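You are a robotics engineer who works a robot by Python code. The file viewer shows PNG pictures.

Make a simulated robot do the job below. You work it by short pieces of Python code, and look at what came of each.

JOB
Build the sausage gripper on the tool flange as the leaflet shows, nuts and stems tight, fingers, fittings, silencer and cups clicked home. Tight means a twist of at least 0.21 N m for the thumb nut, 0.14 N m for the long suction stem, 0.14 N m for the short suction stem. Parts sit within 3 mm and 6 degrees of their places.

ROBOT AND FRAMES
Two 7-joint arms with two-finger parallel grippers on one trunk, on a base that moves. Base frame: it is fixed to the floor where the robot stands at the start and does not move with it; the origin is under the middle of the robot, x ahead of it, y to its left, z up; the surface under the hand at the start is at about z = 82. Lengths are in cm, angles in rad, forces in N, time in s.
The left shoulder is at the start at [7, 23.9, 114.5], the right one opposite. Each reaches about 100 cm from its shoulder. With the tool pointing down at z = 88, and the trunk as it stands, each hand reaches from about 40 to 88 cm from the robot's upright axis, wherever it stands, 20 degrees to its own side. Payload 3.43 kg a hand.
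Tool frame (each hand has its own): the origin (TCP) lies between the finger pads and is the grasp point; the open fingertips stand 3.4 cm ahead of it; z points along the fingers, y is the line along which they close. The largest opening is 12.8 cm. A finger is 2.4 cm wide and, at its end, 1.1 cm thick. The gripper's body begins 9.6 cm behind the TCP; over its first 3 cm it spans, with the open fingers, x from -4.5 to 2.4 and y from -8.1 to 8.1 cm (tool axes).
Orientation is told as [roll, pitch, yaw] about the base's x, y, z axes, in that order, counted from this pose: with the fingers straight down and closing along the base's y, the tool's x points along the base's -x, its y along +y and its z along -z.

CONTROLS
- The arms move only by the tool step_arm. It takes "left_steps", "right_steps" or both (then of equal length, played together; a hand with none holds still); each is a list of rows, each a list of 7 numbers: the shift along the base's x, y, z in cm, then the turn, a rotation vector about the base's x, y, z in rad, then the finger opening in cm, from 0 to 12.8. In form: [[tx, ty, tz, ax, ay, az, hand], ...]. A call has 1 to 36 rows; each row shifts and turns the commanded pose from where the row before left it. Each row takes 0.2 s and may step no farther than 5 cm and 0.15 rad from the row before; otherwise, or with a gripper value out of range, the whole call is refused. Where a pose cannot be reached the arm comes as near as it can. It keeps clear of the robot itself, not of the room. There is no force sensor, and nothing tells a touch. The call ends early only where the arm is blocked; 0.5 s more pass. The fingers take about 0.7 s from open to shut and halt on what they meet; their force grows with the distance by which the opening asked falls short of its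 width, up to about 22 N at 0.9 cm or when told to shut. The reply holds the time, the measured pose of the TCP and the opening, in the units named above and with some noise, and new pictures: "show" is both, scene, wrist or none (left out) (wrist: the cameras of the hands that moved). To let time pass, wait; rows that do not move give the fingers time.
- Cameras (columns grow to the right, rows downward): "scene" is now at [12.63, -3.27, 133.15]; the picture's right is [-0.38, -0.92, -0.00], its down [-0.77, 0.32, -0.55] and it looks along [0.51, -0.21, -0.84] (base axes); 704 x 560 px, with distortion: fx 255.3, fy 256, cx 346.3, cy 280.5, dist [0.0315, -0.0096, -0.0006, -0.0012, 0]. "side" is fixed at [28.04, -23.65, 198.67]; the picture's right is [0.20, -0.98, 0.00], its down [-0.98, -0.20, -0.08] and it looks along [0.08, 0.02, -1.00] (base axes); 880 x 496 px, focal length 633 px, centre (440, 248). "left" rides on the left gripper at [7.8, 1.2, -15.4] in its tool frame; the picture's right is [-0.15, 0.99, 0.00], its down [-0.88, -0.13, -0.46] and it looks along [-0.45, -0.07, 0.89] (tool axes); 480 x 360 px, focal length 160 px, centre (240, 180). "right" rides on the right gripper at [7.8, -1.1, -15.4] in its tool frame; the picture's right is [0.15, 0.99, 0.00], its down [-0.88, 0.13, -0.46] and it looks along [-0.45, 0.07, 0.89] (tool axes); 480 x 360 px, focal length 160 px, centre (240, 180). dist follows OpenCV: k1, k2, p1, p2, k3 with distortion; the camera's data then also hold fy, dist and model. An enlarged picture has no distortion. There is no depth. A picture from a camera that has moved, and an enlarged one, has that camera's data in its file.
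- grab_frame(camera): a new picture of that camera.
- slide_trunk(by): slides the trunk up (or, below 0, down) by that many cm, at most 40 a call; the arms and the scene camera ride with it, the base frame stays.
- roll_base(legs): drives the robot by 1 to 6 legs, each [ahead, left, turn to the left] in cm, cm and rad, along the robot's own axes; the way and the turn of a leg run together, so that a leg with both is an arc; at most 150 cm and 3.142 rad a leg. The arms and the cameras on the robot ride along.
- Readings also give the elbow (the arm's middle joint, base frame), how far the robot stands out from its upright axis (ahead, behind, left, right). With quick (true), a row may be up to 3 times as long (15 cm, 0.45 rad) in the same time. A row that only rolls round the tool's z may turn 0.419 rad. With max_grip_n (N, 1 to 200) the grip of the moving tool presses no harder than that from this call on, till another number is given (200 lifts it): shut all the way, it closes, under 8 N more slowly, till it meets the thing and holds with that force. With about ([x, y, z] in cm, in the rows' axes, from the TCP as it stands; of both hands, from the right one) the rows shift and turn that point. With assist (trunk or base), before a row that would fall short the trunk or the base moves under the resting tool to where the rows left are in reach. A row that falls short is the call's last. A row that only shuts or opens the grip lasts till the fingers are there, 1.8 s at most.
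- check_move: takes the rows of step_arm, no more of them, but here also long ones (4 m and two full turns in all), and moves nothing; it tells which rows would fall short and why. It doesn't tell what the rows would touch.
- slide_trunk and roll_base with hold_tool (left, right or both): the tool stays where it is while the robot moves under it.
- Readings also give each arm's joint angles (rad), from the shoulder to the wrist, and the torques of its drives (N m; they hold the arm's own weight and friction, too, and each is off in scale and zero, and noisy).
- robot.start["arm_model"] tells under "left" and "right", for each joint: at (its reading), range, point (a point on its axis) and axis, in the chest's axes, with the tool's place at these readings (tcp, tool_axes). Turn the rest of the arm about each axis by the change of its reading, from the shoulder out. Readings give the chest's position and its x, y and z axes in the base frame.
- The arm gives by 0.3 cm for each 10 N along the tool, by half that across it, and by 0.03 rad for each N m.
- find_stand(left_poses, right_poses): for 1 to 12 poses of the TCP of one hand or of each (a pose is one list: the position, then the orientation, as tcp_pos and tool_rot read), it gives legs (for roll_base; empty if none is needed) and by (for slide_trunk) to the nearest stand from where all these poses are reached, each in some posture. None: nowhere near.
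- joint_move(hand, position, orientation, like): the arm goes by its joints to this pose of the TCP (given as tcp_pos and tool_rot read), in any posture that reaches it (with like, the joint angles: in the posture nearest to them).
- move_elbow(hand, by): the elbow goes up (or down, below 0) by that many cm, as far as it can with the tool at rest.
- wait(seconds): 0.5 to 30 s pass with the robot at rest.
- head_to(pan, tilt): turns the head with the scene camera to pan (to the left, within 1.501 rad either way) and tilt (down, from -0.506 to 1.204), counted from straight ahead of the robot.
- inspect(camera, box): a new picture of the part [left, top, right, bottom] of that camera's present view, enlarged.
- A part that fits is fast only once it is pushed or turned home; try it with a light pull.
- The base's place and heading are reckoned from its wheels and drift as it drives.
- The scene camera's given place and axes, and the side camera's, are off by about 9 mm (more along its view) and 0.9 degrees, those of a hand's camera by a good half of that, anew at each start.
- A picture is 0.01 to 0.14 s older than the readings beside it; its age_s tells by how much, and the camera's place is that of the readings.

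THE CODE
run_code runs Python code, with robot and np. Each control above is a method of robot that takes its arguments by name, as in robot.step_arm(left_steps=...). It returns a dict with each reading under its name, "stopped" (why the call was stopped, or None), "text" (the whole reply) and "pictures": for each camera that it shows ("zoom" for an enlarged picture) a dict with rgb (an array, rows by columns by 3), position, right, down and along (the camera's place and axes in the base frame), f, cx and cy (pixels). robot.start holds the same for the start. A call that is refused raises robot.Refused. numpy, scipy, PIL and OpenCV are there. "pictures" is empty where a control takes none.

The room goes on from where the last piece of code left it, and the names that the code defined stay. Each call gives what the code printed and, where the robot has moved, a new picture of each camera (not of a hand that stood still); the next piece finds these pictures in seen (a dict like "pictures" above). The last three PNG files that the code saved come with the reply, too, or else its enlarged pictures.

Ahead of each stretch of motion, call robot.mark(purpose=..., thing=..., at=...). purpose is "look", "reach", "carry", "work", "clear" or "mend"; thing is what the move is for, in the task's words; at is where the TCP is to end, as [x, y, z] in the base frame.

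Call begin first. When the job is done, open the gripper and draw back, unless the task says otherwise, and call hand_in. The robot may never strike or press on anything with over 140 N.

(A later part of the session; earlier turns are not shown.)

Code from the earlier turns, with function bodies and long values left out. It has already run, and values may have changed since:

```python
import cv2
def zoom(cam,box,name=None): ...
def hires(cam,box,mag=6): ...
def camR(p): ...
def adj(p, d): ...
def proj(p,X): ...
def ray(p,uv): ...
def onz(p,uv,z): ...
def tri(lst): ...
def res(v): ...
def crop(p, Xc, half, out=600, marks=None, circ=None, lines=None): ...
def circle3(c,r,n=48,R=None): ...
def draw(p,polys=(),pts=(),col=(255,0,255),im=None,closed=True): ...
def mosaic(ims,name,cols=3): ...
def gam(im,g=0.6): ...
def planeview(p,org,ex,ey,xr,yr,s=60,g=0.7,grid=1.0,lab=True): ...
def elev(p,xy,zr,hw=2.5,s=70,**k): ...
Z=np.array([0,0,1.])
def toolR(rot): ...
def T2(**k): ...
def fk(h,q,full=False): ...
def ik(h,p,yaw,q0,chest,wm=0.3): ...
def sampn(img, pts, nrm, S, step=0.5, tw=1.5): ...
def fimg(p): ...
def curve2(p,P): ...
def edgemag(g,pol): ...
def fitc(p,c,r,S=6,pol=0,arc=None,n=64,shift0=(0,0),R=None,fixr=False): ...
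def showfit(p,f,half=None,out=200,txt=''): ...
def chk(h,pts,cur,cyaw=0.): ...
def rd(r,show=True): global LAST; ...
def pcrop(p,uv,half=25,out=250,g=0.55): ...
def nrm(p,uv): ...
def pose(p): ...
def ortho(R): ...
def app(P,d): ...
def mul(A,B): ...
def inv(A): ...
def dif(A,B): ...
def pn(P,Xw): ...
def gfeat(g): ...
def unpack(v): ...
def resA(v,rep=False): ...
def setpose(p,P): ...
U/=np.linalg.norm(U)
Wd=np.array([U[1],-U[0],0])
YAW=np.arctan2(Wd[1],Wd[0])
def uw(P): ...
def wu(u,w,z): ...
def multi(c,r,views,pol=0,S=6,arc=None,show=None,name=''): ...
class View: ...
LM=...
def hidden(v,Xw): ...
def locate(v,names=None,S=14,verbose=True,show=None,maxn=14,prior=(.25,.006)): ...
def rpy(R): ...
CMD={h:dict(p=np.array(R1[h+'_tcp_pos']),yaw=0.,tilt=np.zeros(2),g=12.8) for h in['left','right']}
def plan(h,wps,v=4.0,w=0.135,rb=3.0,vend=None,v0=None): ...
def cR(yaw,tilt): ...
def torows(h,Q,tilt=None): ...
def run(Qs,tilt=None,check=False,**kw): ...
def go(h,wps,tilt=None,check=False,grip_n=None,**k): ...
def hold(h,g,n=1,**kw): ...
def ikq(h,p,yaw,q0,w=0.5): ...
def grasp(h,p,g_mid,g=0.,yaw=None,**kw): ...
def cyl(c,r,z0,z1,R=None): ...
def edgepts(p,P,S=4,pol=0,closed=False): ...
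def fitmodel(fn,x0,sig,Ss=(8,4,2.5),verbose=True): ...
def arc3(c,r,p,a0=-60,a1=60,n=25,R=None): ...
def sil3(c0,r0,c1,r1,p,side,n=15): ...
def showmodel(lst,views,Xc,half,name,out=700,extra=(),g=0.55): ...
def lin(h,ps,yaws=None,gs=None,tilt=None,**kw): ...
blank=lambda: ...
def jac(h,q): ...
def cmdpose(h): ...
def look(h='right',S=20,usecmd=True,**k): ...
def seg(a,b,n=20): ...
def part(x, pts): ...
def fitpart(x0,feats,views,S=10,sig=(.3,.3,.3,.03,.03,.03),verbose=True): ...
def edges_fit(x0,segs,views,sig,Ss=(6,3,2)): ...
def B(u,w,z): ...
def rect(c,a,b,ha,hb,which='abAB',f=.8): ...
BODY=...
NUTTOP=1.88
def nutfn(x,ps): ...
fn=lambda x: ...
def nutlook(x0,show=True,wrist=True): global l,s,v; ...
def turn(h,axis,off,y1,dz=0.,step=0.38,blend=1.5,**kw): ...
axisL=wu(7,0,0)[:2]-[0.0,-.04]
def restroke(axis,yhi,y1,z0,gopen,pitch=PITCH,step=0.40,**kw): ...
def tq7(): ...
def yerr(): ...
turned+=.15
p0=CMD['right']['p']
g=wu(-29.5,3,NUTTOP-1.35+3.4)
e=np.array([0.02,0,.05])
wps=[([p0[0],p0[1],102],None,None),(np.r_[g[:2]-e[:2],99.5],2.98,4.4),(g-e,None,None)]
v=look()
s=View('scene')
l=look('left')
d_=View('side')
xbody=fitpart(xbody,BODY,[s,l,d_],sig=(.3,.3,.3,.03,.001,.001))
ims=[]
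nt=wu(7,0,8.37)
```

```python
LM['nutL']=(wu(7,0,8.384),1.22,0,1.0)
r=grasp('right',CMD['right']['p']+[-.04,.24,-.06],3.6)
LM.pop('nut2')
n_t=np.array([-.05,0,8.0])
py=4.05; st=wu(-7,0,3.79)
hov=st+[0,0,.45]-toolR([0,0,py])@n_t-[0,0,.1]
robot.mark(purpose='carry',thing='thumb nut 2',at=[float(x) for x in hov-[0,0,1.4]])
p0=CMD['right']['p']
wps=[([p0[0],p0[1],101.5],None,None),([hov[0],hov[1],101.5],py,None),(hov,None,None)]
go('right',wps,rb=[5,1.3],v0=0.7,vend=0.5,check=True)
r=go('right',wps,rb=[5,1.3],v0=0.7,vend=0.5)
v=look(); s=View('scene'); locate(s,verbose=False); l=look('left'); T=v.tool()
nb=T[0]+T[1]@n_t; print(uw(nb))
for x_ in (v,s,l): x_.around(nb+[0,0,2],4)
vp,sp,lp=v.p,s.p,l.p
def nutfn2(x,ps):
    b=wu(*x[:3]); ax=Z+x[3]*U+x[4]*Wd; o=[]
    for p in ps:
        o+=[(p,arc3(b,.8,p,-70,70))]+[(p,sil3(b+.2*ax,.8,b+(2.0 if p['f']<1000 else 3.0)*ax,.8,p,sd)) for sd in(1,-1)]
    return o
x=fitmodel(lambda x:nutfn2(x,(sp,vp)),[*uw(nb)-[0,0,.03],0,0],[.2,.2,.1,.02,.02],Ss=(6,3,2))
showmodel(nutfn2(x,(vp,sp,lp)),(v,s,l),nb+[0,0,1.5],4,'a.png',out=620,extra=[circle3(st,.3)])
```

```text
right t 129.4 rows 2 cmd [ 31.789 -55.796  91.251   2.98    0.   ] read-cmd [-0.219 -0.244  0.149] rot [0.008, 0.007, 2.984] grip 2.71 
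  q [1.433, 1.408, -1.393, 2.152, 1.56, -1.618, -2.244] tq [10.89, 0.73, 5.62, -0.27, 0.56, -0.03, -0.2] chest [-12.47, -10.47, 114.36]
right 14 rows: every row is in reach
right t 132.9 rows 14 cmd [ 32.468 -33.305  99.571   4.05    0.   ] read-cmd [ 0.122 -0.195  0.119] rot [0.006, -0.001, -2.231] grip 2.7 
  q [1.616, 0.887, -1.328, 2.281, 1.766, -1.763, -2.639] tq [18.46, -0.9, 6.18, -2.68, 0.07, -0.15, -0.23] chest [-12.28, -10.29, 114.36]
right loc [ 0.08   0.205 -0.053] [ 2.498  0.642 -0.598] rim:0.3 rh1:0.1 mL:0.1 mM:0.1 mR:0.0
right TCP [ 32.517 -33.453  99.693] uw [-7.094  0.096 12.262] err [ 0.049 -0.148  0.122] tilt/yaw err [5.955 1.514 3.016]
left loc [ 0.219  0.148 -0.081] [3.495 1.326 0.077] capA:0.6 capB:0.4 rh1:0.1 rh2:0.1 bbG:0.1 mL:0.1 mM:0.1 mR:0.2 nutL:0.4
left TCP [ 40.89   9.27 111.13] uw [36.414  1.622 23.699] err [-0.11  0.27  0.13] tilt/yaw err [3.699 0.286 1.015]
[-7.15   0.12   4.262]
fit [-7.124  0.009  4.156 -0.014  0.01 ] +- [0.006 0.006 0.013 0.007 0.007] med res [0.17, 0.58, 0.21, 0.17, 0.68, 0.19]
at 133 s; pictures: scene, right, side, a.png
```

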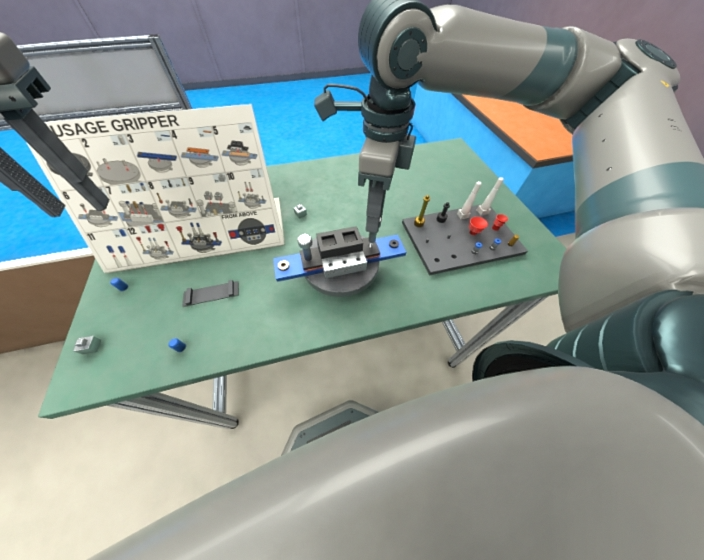

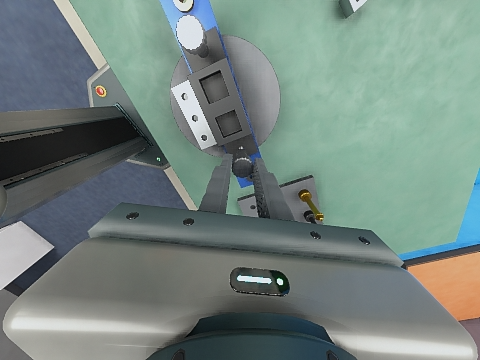

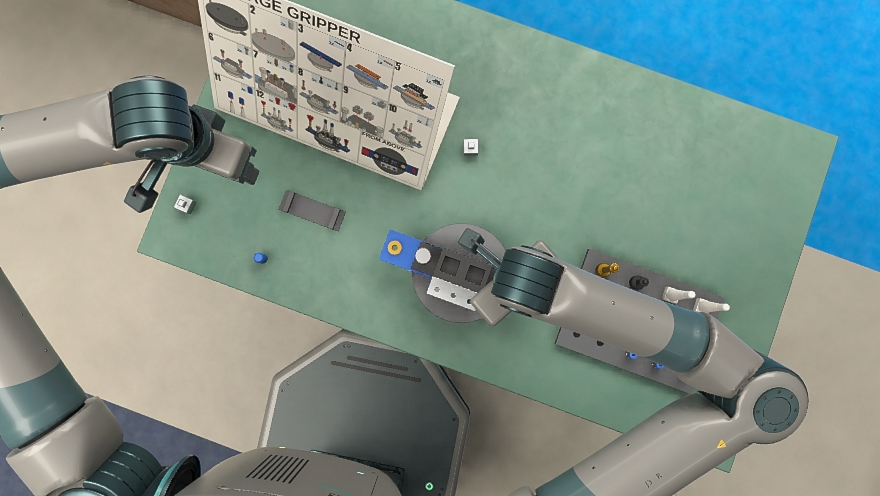

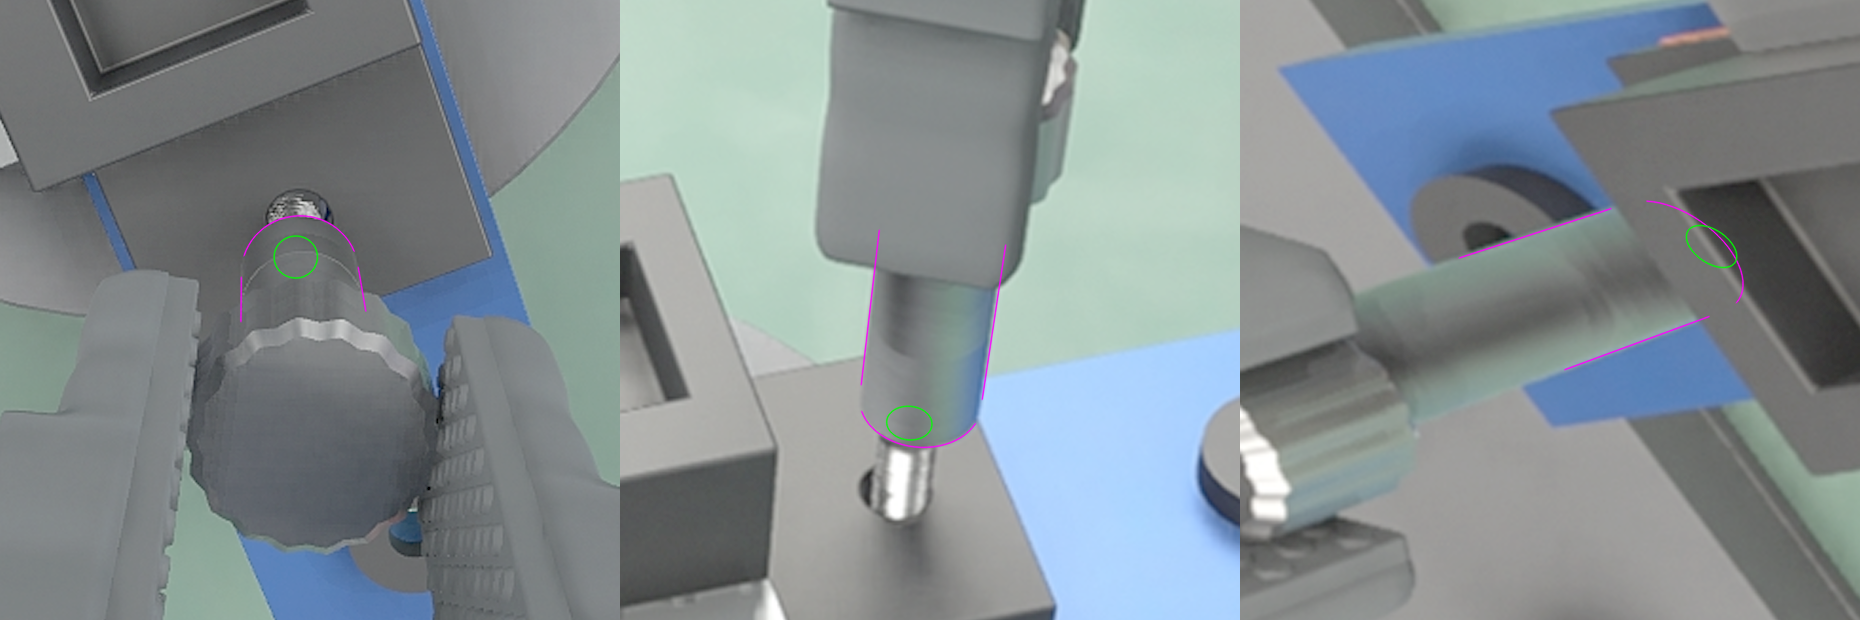

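```python
p0=CMD['right']['p']+0.12*U-0.01*Wd
r=lin('right',[p0-[0,0,z] for z in (.15,.4,.75,1.15,1.48)])
def nutlookR(z,show=True):
    global v,s
    v=look(usecmd=False); s=View('scene'); locate(s,verbose=False); nb=wu(-7,0,z)
    for x_ in (v,s): x_.around(nb+[0,0,2],4)
    vp,sp=v.p,s.p
    x=fitmodel(lambda x:nutfn2(x,(sp,vp)),[-7,0,z,0,0],[.1,.03,.3,.02,.02],Ss=(6,3,2))
    if show: showmodel(nutfn2(x,(vp,sp)),(v,s),nb+[0,0,1.5],4,'a.png',out=560)
    return x
x=nutlookR(2.9)
```

```text
right t 134.2 rows 5 cmd [ 32.477 -33.185  98.091   4.05    0.   ] read-cmd [ 0.013 -0.055  0.339] rot [0.005, -0.003, -2.23] grip 2.65 
  q [1.592, 0.881, -1.34, 2.286, 1.738, -1.752, -2.634] tq [17.04, -1.98, 4.91, -2.98, -0.29, 0.16, -0.27] chest [-12.41, -10.23, 114.33]
right loc [-0.019  0.052  0.017] [1.734 1.946 1.136] rim:0.2 mL:0.1 mM:0.1 mR:0.1
right TCP [ 32.491 -33.271  98.426] uw [-6.919  0.042 10.996] err [ 0.014 -0.087  0.336] tilt/yaw err [ 6.99  -0.972  3.059]
fit [-6.999  0.002  2.893 -0.013  0.001] +- [0.006 0.006 0.014 0.006 0.009] med res [0.38, 0.36, 0.15, 0.16, 0.58, 0.32]
at 134 s; pictures: scene, right, side, a.png
```

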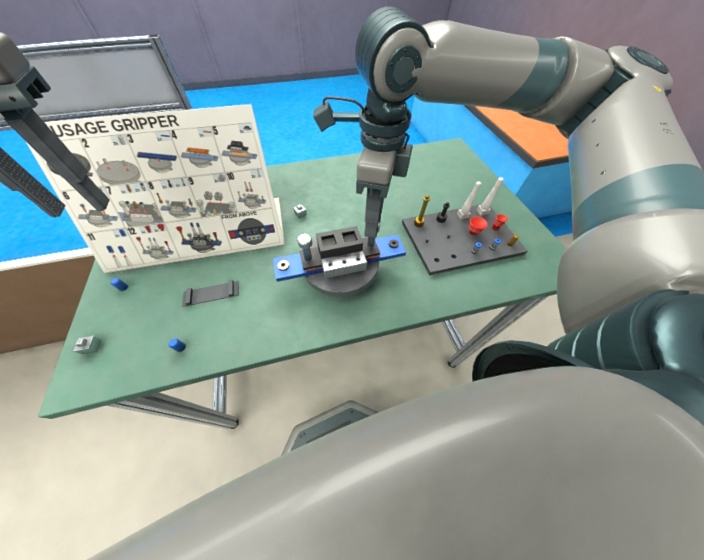

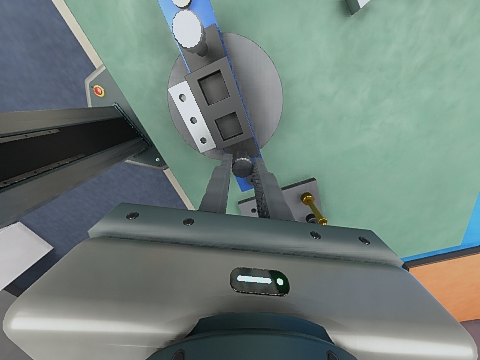

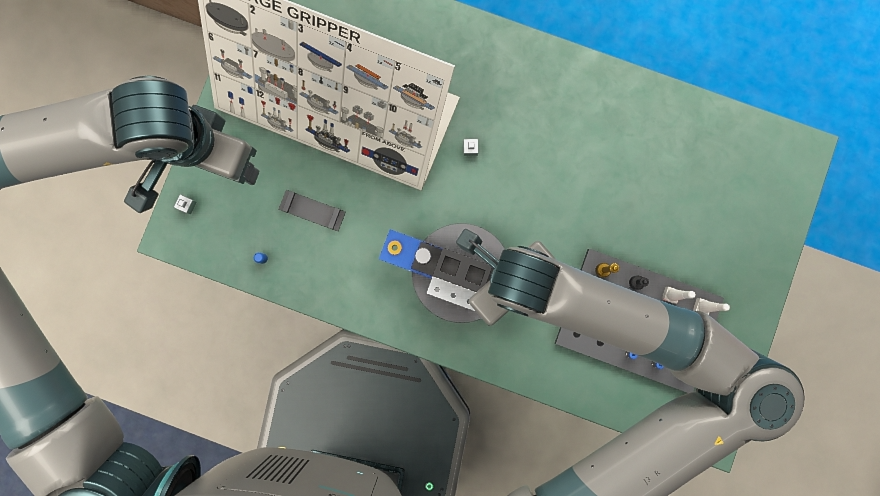

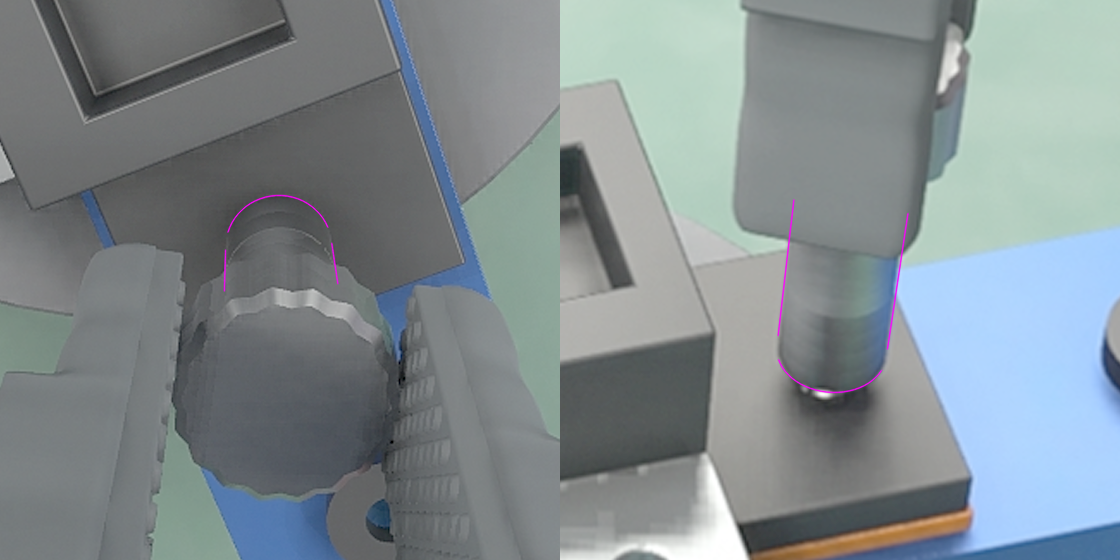

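```python
robot.mark(purpose='work',thing='thumb nut 2',at=[float(x) for x in CMD['right']['p']-[0,0,.2]])
axisR=wu(-7,0,0)[:2]-[0.0,-.06]
r=turn('right',axisR,.08,-1.4,dz=-0.02,step=.4); turned=5.45
x=nutlookR(2.79,False)
if x[2]<2.86 and not r['stopped']:
    for k in range(3):
        r=restroke(axisR,4.15,-1.4,98.07-.03*k,3.8); turned+=5.55
    x=nutlookR(2.46)
print(turned)
```

```text
right t 137.5 rows 14 cmd [ 32.423 -33.205  98.071  -1.4     0.   ] read-cmd [-0.063 -0.065  0.199] rot [0.002, -0.008, -1.395] grip 2.65 
  q [1.838, 0.894, -1.651, 2.292, 1.773, -1.564, 2.78] tq [18.48, -3.32, 5.97, -2.11, 0.22, -0.09, -0.19] chest [-12.29, -10.35, 114.38]
right loc [ 0.014  0.044 -0.035] [ 1.749  2.959 -5.995] rim:0.2 rh1:0.0 mL:0.1 mM:0.1 mR:0.1
right TCP [ 32.418 -33.243  98.308] uw [-6.903 -0.034 10.877] err [-0.005 -0.038  0.237] tilt/yaw err [ 1.635 -6.268 11.682]
fit [-7.005 -0.001  2.789  0.001 -0.023] +- [0.005 0.007 0.015 0.006 0.01 ] med res [0.11, 0.69, 0.09, 0.06, 0.49, 0.45]
right t 145.0 rows 30 cmd [ 32.437 -33.284  97.96   -1.4     0.   ] read-cmd [-0.017 -0.006  0.25 ] rot [0.001, -0.008, -1.397] grip 2.63 
  q [1.833, 0.895, -1.639, 2.29, 1.775, -1.573, 2.784] tq [17.54, -3.43, 5.1, -2.32, 0.08, 0.06, -0.19] chest [-12.32, -10.36, 113.98]
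right t 152.4 rows 30 cmd [ 32.437 -33.284  97.93   -1.4     0.   ] read-cmd [-0.047  0.064  0.22 ] rot [-0.001, -0.005, -1.396] grip 2.7 
  q [1.833, 0.895, -1.649, 2.288, 1.773, -1.564, 2.779] tq [18.61, -3.13, 5.6, -2.49, 0.14, -0.53, -0.2] chest [-12.32, -10.25, 114.22]
right t 159.9 rows 30 cmd [ 32.437 -33.284  97.9    -1.4     0.   ] read-cmd [-0.087 -0.076  0.16 ] rot [0.001, -0.009, -1.396] grip 2.66 
  q [1.826, 0.895, -1.648, 2.292, 1.765, -1.566, 2.784] tq [17.8, -3.6, 5.38, -2.44, -0.09, 0.28, -0.21] chest [-12.34, -10.19, 114.49]
right loc [0.062 0.047 0.002] [ 1.501  1.901 -2.569] rim:0.2 rh1:0.1 mL:0.1 mM:0.1 mR:0.1
right TCP [ 32.445 -33.348  98.068] uw [-7.002  0.008 10.637] err [ 0.008 -0.064  0.168] tilt/yaw err [ 1.294 -7.433  7.148]
fit [-7.009 -0.002  2.445  0.004 -0.01 ] +- [0.006 0.007 0.016 0.007 0.013] med res [0.2, 0.44, 0.11, 0.06, 0.41, 0.63]
22.1
at 160 s; pictures: scene, right, side, a.png
```

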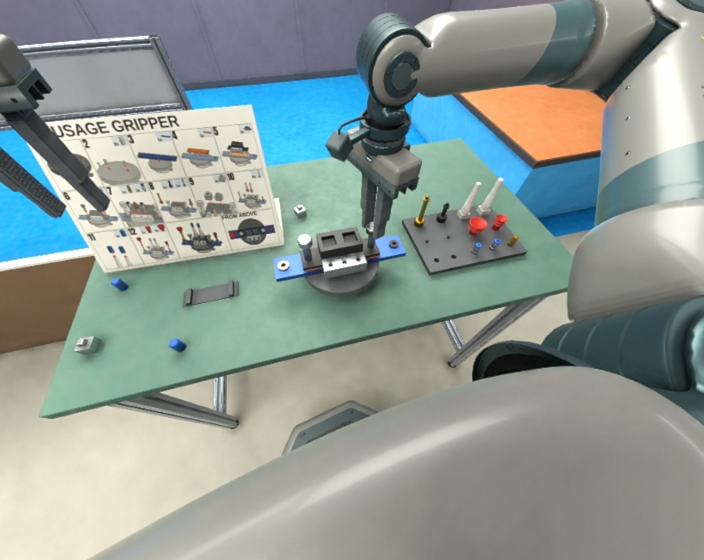

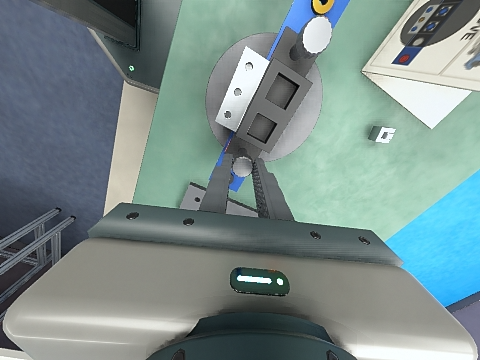

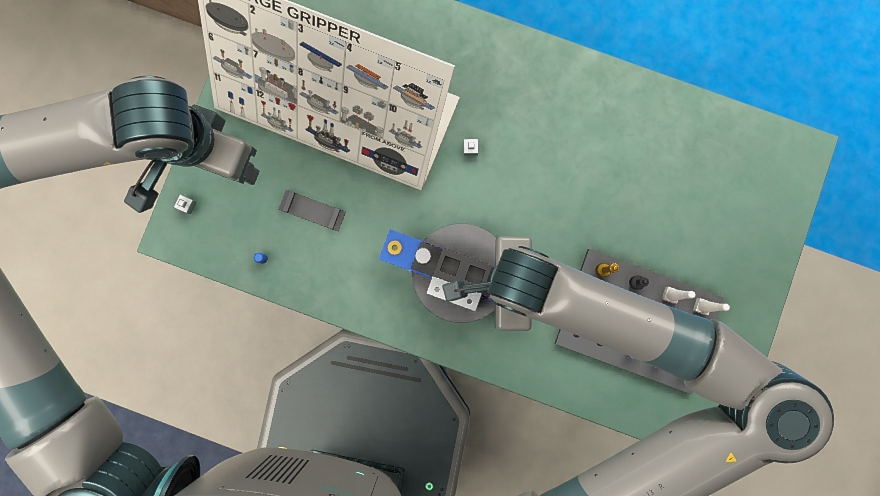

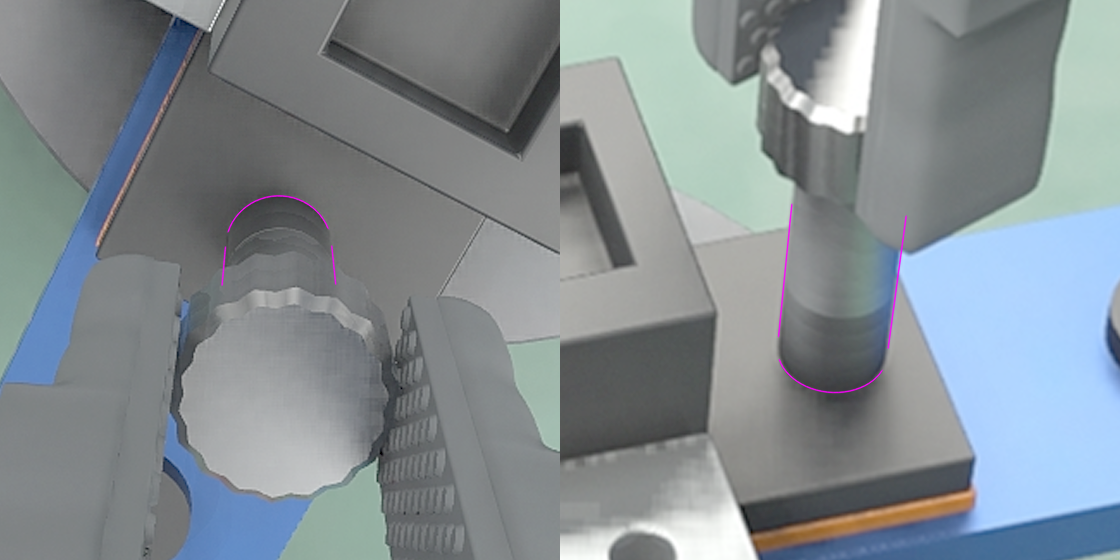

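```python
r=restroke(axisR,3.7,0.45,97.93,3.8); turned+=3.25; print('>>',turned,tq7(),yerr())
while tq7()<0.095 and CMD['right']['yaw']>-1.3:
    st_=0.3 if tq7()<-.05 else 0.15
    r=turn('right',axisR,0,CMD['right']['yaw']-st_,step=.41); turned+=st_
    print('>>',turned,tq7(),yerr())
x=nutlookR(2.4)
```

```text
right t 166.1 rows 24 cmd [ 32.437 -33.284  97.865   0.45    0.   ] read-cmd [-0.067 -0.056  0.095] rot [-0.004, -0.003, 0.463] grip 2.64 
  q [1.744, 0.901, -1.545, 2.293, 1.751, -1.623, 0.932] tq [19.2, -2.52, 5.92, -3.71, -0.73, -0.08, -0.06] chest [-12.41, -10.21, 114.4]
>> 25.35 -0.06 0.0129999999999999
right t 167.2 rows 1 cmd [ 32.437 -33.284  97.865   0.15    0.   ] read-cmd [-0.017 -0.026  0.095] rot [-0.004, -0.007, 0.165] grip 2.64 
  q [1.751, 0.901, -1.552, 2.295, 1.751, -1.618, 1.232] tq [18.51, -2.32, 5.81, -2.74, 0.06, 0.0, 0.15] chest [-12.29, -10.31, 114.41]
>> 25.650000000000002 0.15 0.01499999999999968
right loc [-0.12   0.091  0.029] [ 6.599  5.07  -2.233] capB:0.8 fit1:0.3 fit2:0.1 cupB:0.2 stemK:0.5 rim:0.2 rh1:0.4 rh2:0.7 mL:0.1 mM:0.2 mR:0.3
right TCP [ 32.417 -33.344  97.927] uw [-7.003 -0.02  10.497] err [-0.02  -0.06   0.062] tilt/yaw err [-1.449  0.045 19.244]
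fit [-7.003  0.008  2.385 -0.004  0.008] +- [0.004 0.006 0.014 0.004 0.007] med res [0.18, 0.22, 0.4, 0.1, 0.39, 0.36]
at 167 s; pictures: scene, right, side, a.png
```

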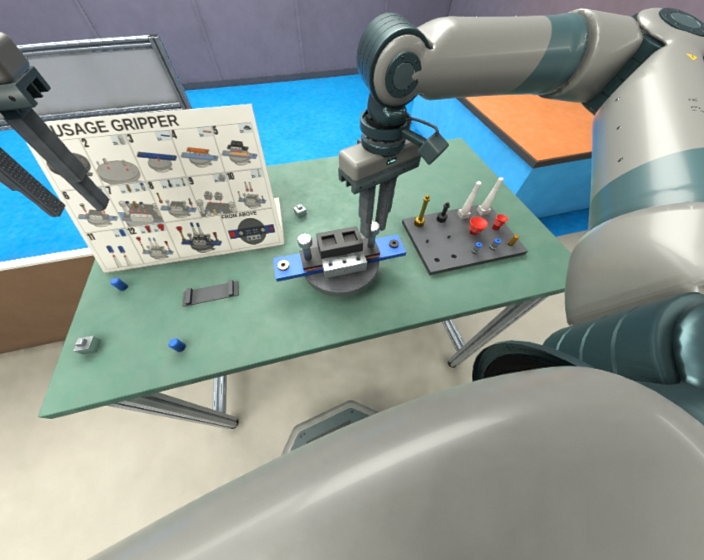

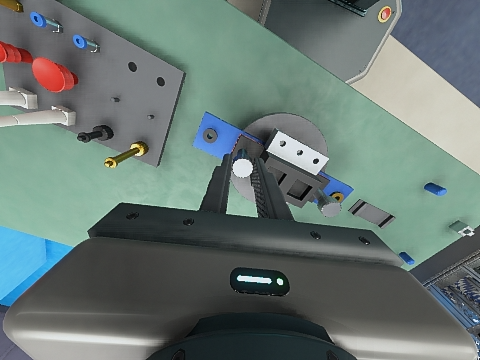

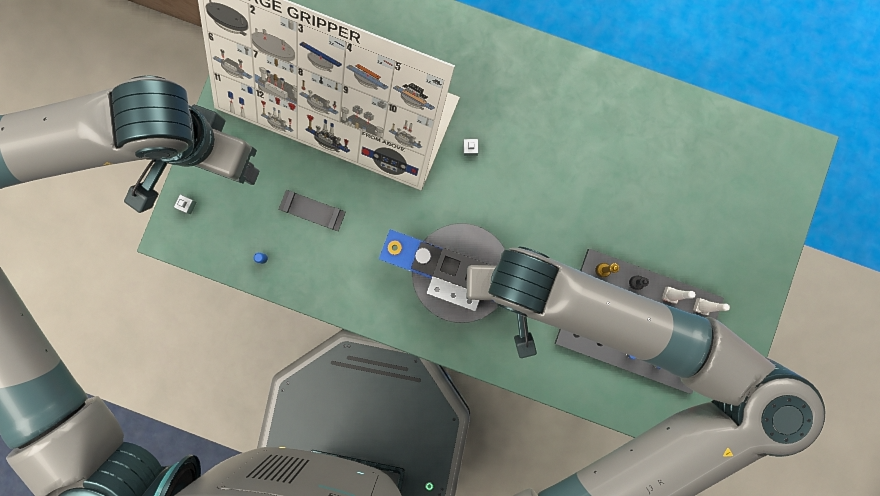

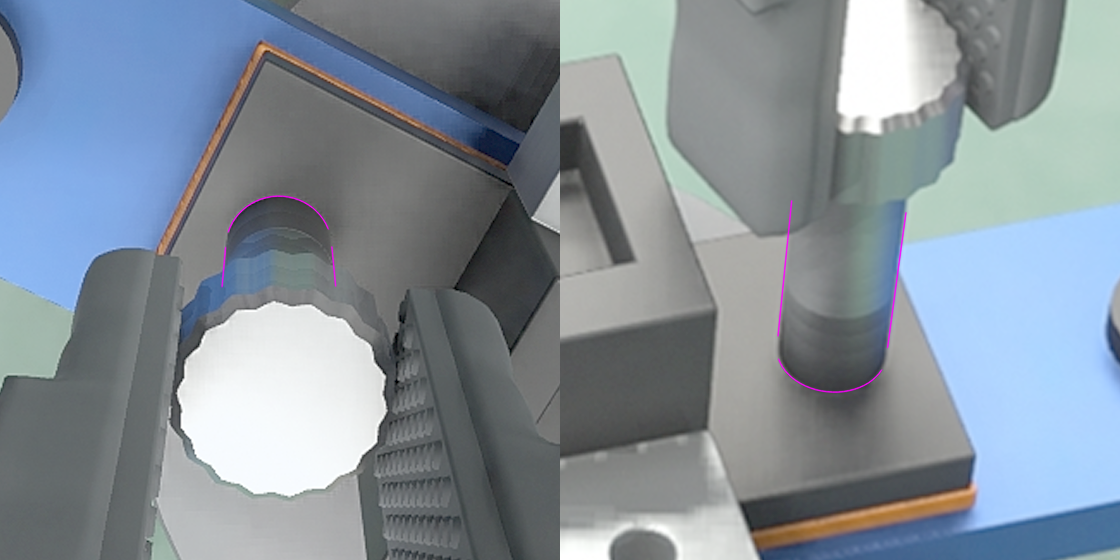

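```python
def chkpath(h,wps):
    c=CMD[h]; p=c['p'].copy(); y=c['yaw']; rows=[]
    for q,yy,gg in wps:
        q=p if q is None else np.array(q,float); yy=y if yy is None else yy
        rows.append([float(a) for a in (*(q-p),0,0,yy-y,3.0)]); p=q; y=yy
    print(robot.check_move(**{h+'_steps':rows})['text'])
p0=CMD['right']['p']
g=wu(-43.5,-3,-4.1+1.0+3.4); mM=LM['mM'][0]; print(uw(mM))
e=np.array([0.0,-.1,.08])
wps=[([p0[0],p0[1],101],None,None),(np.r_[g[:2]-e[:2],96],YAW,2.8),(g-e,None,None)]
chkpath('right',wps+[(np.r_[g[:2],99],None,None),(np.r_[mM[:2],99],None,None),(mM+[0,0,4],None,None),(wu(12.5,0,14),4.3,None)])
```

```text
[ 0.047 -4.323  4.168]
every row is in reach
at 167 s; pictures: scene, side
```

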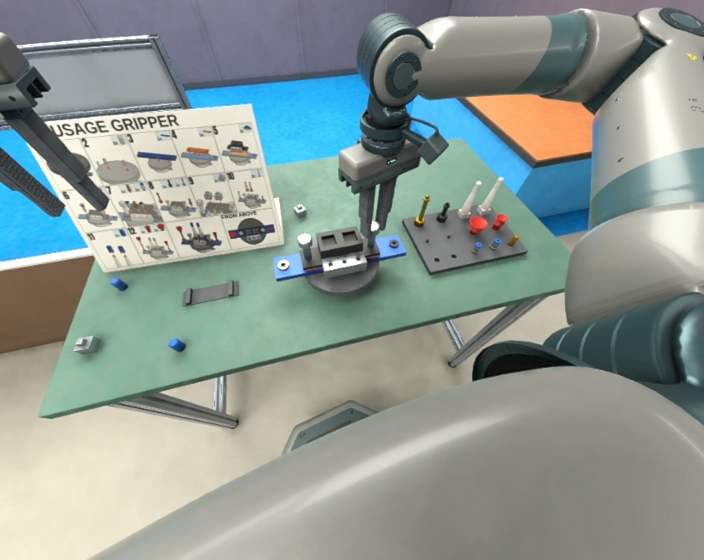

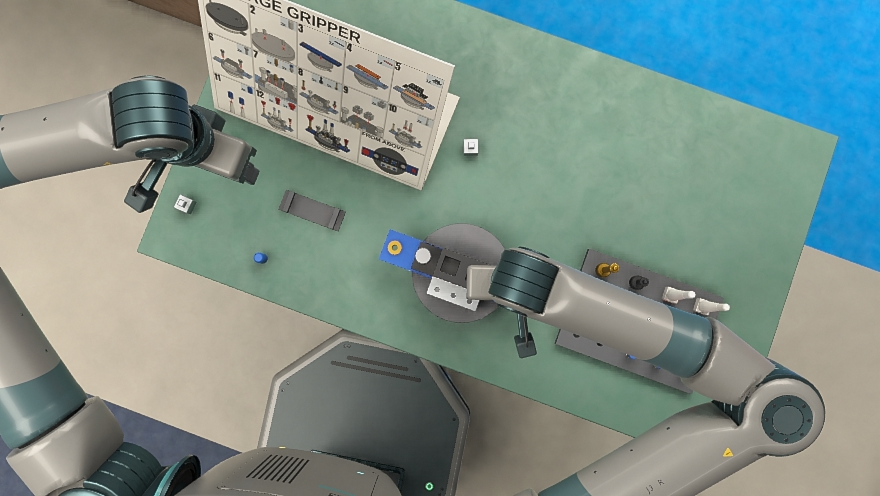

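```python
robot.mark(purpose='clear',thing='thumb nut 2',at=[float(x) for x in p0+[0,0,3]])
r=hold('right',4.0)
LM.pop('stR'); LM['nutR']=(wu(-7,0,8.384),1.22,0,1.0)
robot.mark(purpose='reach',thing='silencer',at=[float(x) for x in g])
wps=[([p0[0],p0[1],101.5],None,None),(np.r_[g[:2]-e[:2],96],YAW,2.8),(g-e,None,None)]
r=go('right',wps,rb=[1.5,4],vend=0.5,tilt=(-.002,-.002))
v=look(); print('to goal',g-v.tool()[0])
s=View('scene'); locate(s,verbose=False); l=look('left'); d_=View('side')
xbody=fitpart(xbody,BODY,[s,l,d_],sig=(.3,.3,.3,.03,.001,.001))
for n in ['mL','mM','mR']: LM[n]=(part(xbody,BODY[n][0])[0],.45,1,.5)
ims=[]; nt=wu(-7,0,8.37)
for x_ in (s,l,d_): x_.around(nt,2.5)
c,r_=multi(nt,1.22,[s.p,d_.p],S=4,show=ims,name='nutR')
mosaic(showmodel([],(v,),wu(-43.5,-3,-3),3,None,out=500)+showmodel([],(d_,s),LM['mM'][0],1.2,None,out=500,extra=[circle3(LM['mM'][0],.45),circle3(LM['mM'][0]-[0,0,1],.45)]),'a.png')
```

```text
right t 168.0 rows 1 cmd [ 32.437 -33.284  97.865   0.15    4.   ] read-cmd [-0.127 -0.076  0.065] rot [-0.004, -0.002, 0.156] grip 4.05 
  q [1.751, 0.901, -1.553, 2.293, 1.751, -1.618, 1.239] tq [18.43, -3.41, 5.75, -2.69, 0.06, -0.21, -0.21] chest [-12.3, -10.29, 114.41]
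right t 171.4 rows 15 cmd [ 23.715 -68.813  87.651  -0.158   2.8  ] read-cmd [ 0.095 -0.037 -0.061] rot [0.001, 0.0, -0.153] grip 2.82 
  q [1.564, 1.724, -1.646, 2.072, 1.529, -1.496, 0.501] tq [5.38, -0.09, 6.73, -0.64, 0.04, -0.15, -0.24] chest [-12.46, -10.34, 114.03]
right loc [-0.02  -0.021  0.194] [-0.109  0.675  0.821] fit1:0.2 fit2:0.1 rh1:0.1 rh2:0.2
right TCP [ 23.815 -68.823  87.47 ] uw [-43.394  -2.915   0.039] err [ 0.101 -0.009 -0.181] tilt/yaw err [1.979 0.026 5.044]
to goal [-0.101 -0.091  0.261]
left loc [ 0.166  0.194 -0.056] [ 3.972 -0.021 -0.598] capA:0.7 capB:0.3 rh1:0.0 rh2:0.1 bbG:0.1 mL:0.1 mM:0.1 mR:0.1 nutL:0.4 nutR:0.5
left TCP [ 40.909   9.183 111.126] uw [36.332  1.655 23.695] err [-0.091  0.183  0.126] tilt/yaw err [4.276 0.972 1.   ]
part [0.051 0.076 1.567] [ 1.246  0.033 -0.139] +- [0.01  0.005 0.01  1.868 1.    0.953] 
   sc.mL:0.1 sc.mM:0.1 sc.mR:0.1 le.mL:0.1 le.mM:0.1 le.mR:0.1 si.mL:0.2 si.mM:0.1 si.mR:0.1
nutR [ 32.431 -33.343  95.816] r 1.227 [[-0.0, -0.0], [0.0, 0.0]] [-6.999 -0.006  8.385]
at 171 s; pictures: scene, right, side, a.png
```

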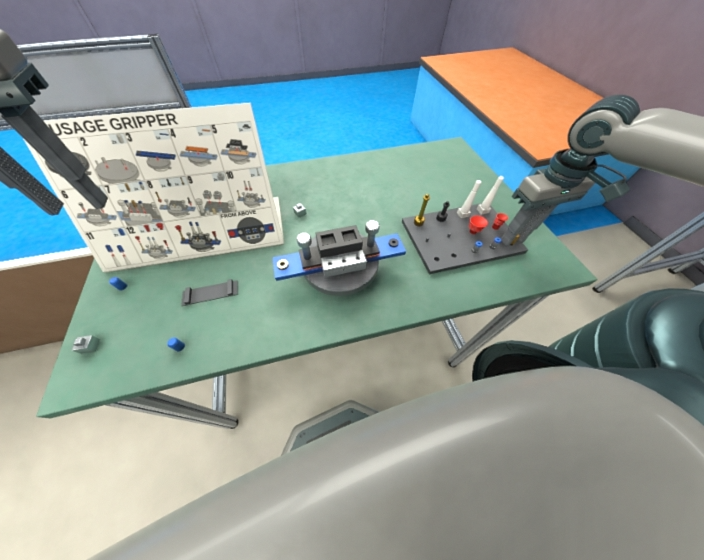

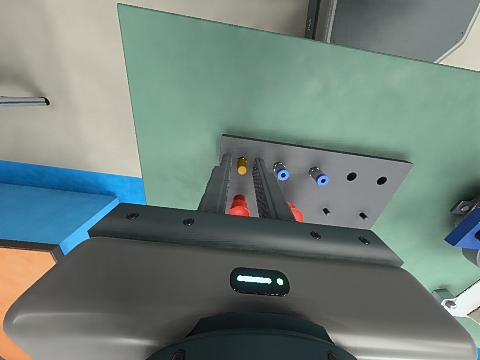

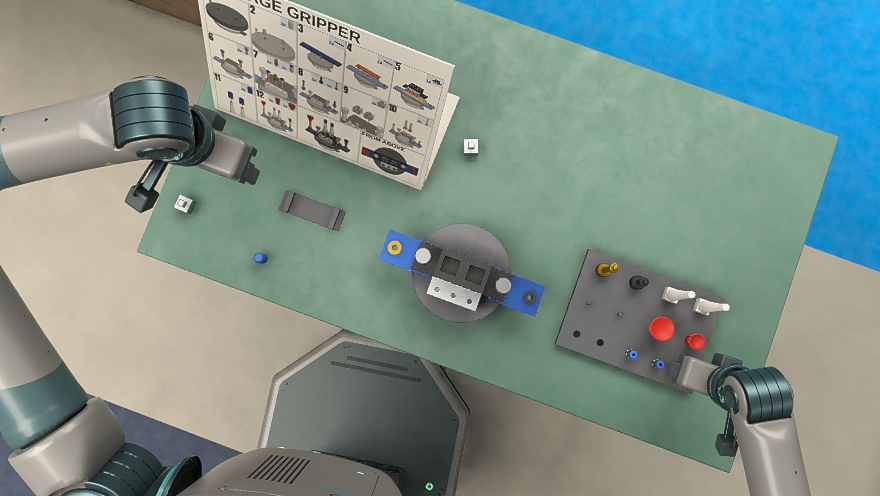

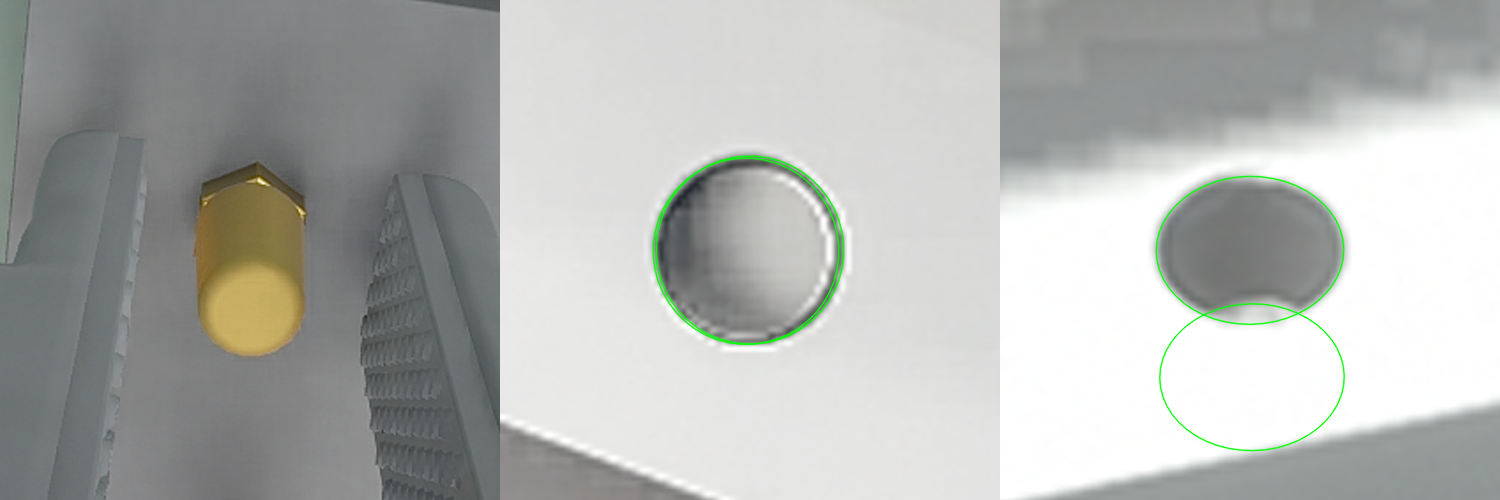

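```python
r=grasp('right',CMD['right']['p']-0.1*U-0.04*Wd+[0,0,.15],2.0)
v=look(); T=v.tool(); s_t=(wu(-43.5,-3,-4.1)-T[0])@T[1]; print(s_t); s_t[1]=0
port=LM['mM'][0]
hov=port+[0,0,.9+.45]-toolR([0,0,YAW])@s_t-[0.03,-.08,.1]
robot.mark(purpose='carry',thing='silencer',at=[float(x) for x in hov-[0,0,1.3]])
p0=CMD['right']['p']
wps=[([p0[0],p0[1],96],None,None),(wu(-12,-4.8,12.3),None,None),([hov[0],hov[1],99.8],None,None),(hov,None,None)]
r=go('right',wps,rb=[4,3,1.5],v0=0.7,vend=0.5)
v=look(); s=View('scene'); locate(s,verbose=False); l=look('left'); T=v.tool()
sb=T[0]+T[1]@s_t; print(uw(sb),uw(port))
showmodel([],(v,s,l),port+[0,0,1.2],2,'a.png',out=620,extra=[circle3(port,.45),circle3(sb-[0,0,.8],.4),circle3(sb,.7)])
```

```text
right t 172.1 rows 2 cmd [ 23.659 -68.906  87.801  -0.158   0.   ] read-cmd [-0.049 -0.064 -0.071] rot [0.001, -0.002, -0.153] grip 1.17 
  q [1.566, 1.73, -1.641, 2.072, 1.532, -1.501, 0.496] tq [6.04, 0.05, 6.89, -0.88, 0.19, -0.45, -0.26] chest [-12.45, -10.34, 114.03]
right loc [-0.056 -0.067  0.139] [0.58  1.828 0.886] fit1:0.2 fit2:0.1 rh1:0.0 rh2:0.2
right TCP [ 23.683 -68.93   87.643] uw [-43.521  -3.028   0.212] err [ 0.024 -0.024 -0.158] tilt/yaw err [ 2.932 -1.146  5.508]
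[-0.024  0.008  4.312]
right t 176.7 rows 17 cmd [ 29.226 -25.62   97.16   -0.158   0.   ] read-cmd [ 0.174 -0.21   0.08 ] rot [-0.001, 0.0, -0.153] grip 1.17 
  q [1.765, 0.705, -1.571, 2.358, 1.759, -1.557, 1.803] tq [18.7, -1.74, 5.23, -2.48, 0.06, -0.12, -0.24] chest [-12.32, -10.16, 114.33]
right loc [-0.081  0.152 -0.117] [1.294 1.105 1.242] capB:0.7 fit1:0.2 fit2:0.2 cupB:0.1 stemK:0.5 rim:0.1 rh1:0.7 rh2:1.0 bbG:0.1 bbK:0.2 mL:0.1 mR:0.1
right TCP [ 29.317 -25.682  97.324] uw [ 0.074 -4.29   9.893] err [ 0.091 -0.061  0.164] tilt/yaw err [0.355 1.492 4.858]
left loc [ 0.26   0.109 -0.087] [ 2.948  1.32  -0.481] capA:0.6 capB:0.2 stemK:0.2 bbG:0.2 mL:0.1 mM:0.1 nutR:0.5
left TCP [ 40.874   9.318 111.123] uw [36.459  1.599 23.692] err [-0.126  0.318  0.123] tilt/yaw err [ 3.361 -0.219  1.506]
[ 0.076 -4.273  5.581] [ 0.046 -4.324  4.167]
at 177 s; pictures: scene, right, side, a.png
```

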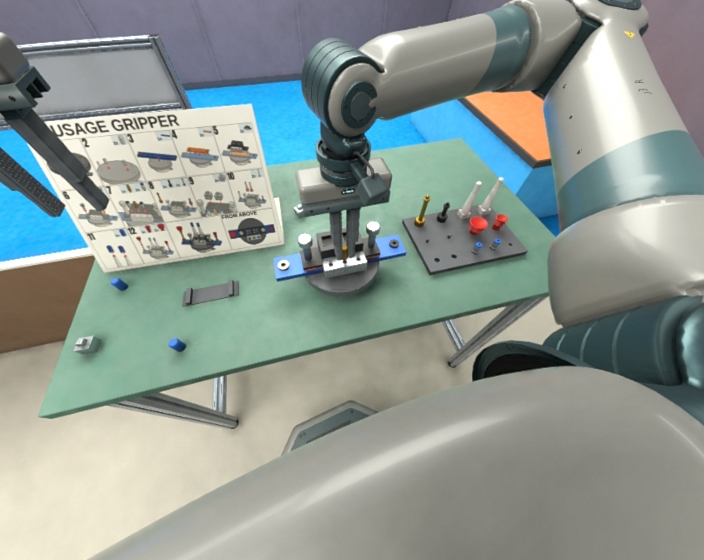

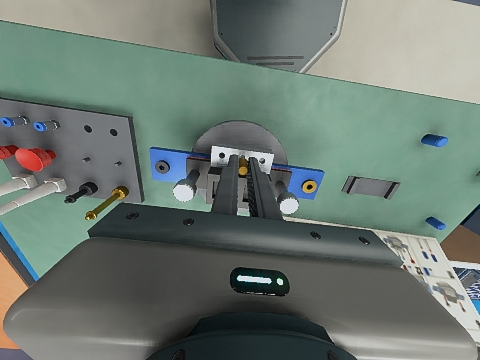

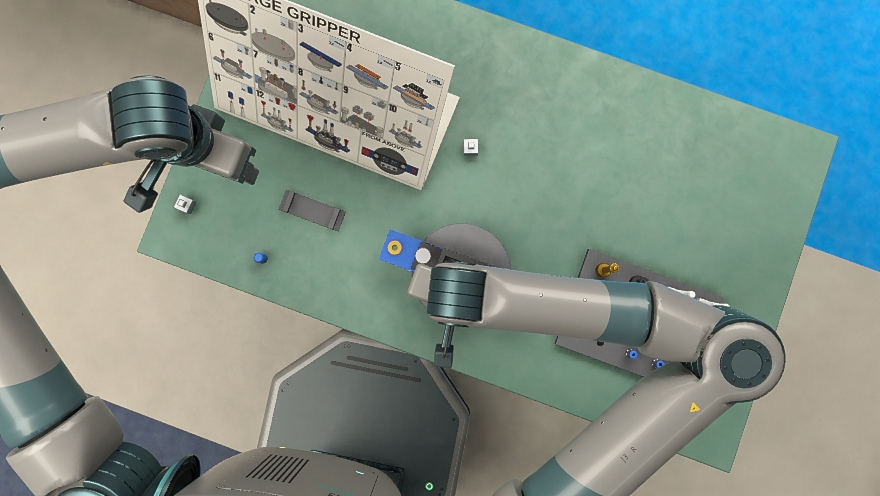

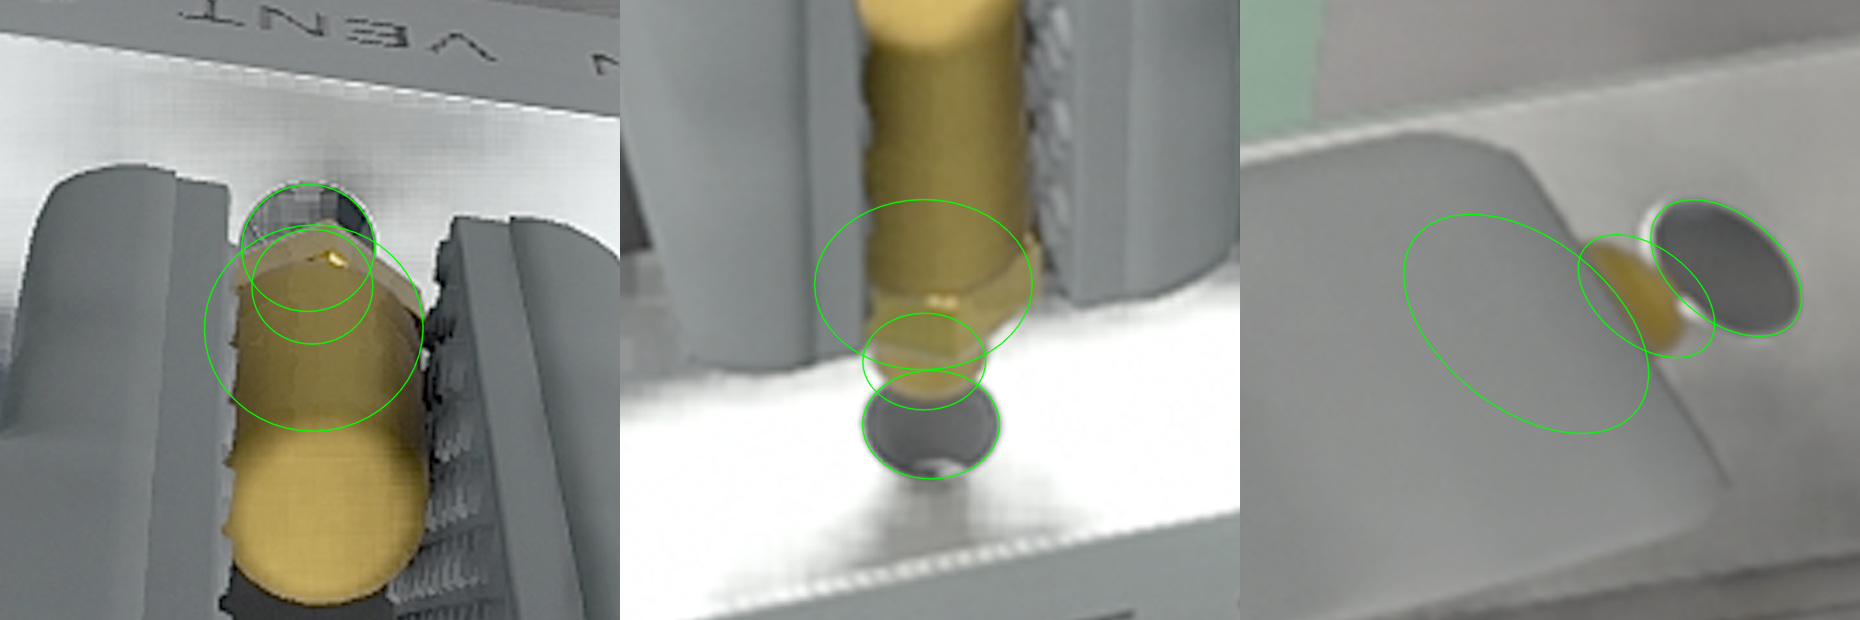

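```python
sp,lp,vp=s.p,l.p,v.p
fn=lambda x:[(sp,arc3(wu(*x[:3]),x[3],sp,-65,65)),(lp,arc3(wu(*x[:3]),x[3],lp,-65,65))]
x=fitmodel(fn,[*uw(sb-[0,0,.62]),.4],[.1,.1,.2,.02],Ss=(4,2.5,2)); print(x[:3]-uw(port),x[:3]-uw(sb))
showmodel(fn(x),(s,l),port+[0,0,.6],1.2,'a.png',out=500,extra=[circle3(port,.45)])
```

```text
fit [ 0.044 -4.313  4.913  0.379] +- [0.012 0.008 0.029 0.019] med res [0.18, 0.44]
[-0.002  0.011  0.746] [-0.032 -0.04  -0.668]
at 177 s; pictures: a.png
```

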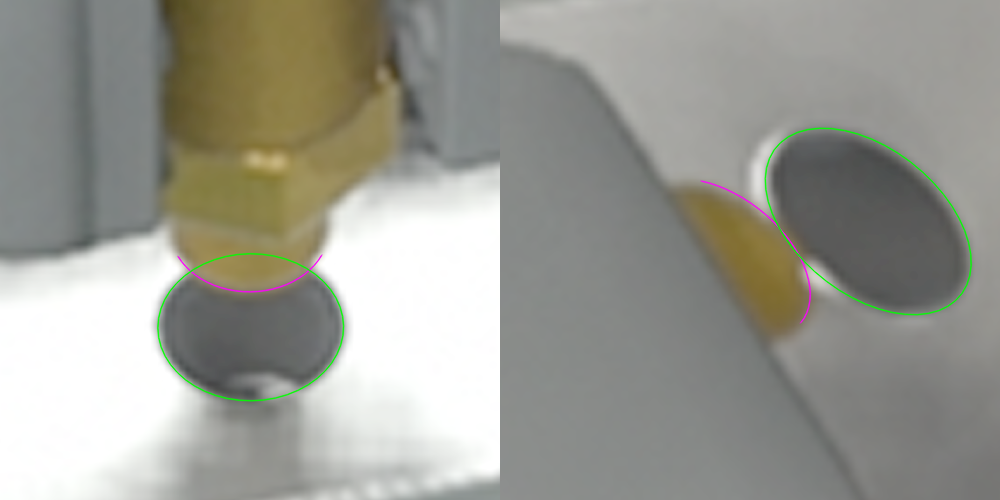

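```python
V0=v; T0=T; E0=v.err.copy()
def slip(v0,v1,xt,half=.55):
    """shift of a held part's image (tool point xt) between two hand-camera views, in cm"""
    h=v0.cam; ims=[]
    for vv in (v0,v1):
        Tt=vv.tool(); X_=Tt[0]+Tt[1]@np.array(xt); ims.append(cv2.GaussianBlur(vv.crop(X_,half*2,200)['rgb'],(0,0),1.2))
    res=cv2.matchTemplate(ims[1],ims[0][50:150,50:150],cv2.TM_CCOEFF_NORMED); _,mx,_,loc=cv2.minMaxLoc(res)
    return (np.array(loc)-50)*half*4/200,mx
p0=CMD['right']['p']-.02*Wd
robot.mark(purpose='work',thing='silencer',at=[float(x) for x in p0-[0,0,1.41]])
r=lin('right',[p0-[0,0,z] for z in (.35,.65,.95,1.3,1.6,1.86)])
v=look(); s=View('scene'); locate(s,verbose=False); T=v.tool(); sb=T[0]+T[1]@s_t
print('base',uw(sb)-uw(port),'slip',slip(V0,v,s_t-[0,0,2.9]))
showmodel([],(v,s),port+[0,0,1.2],2.2,'a.png',out=620,extra=[circle3(port,.75),circle3(port+[0,0,2.88],.55)])
```

```text
right t 178.3 rows 6 cmd [ 29.206 -25.617  95.3    -0.158   0.   ] read-cmd [ 0.064 -0.163  0.52 ] rot [0.001, -0.003, -0.155] grip 1.18 
  q [1.735, 0.707, -1.588, 2.367, 1.716, -1.545, 1.81] tq [14.67, -2.49, 2.15, -1.64, 0.55, -0.24, -0.26] chest [-12.33, -10.16, 114.49]
right loc [-0.113  0.299 -0.433] [ 1.084  1.605 -1.001] capB:0.7 fit1:0.6 cupB:0.3 stemK:0.5 rim:0.1 rh1:0.7 rh2:0.9 bbG:0.1 bbK:0.3 mL:0.1 mR:0.1
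right TCP [ 29.286 -25.702  95.814] uw [ 0.049 -4.317  8.383] err [ 0.08  -0.085  0.514] tilt/yaw err [ 1.815 -1.788  5.088]
base [ 0.011  0.038 -0.096] slip (array([-0.011,  0.022]), 0.9914675951004028)
at 178 s; pictures: scene, right, side, a.png
```

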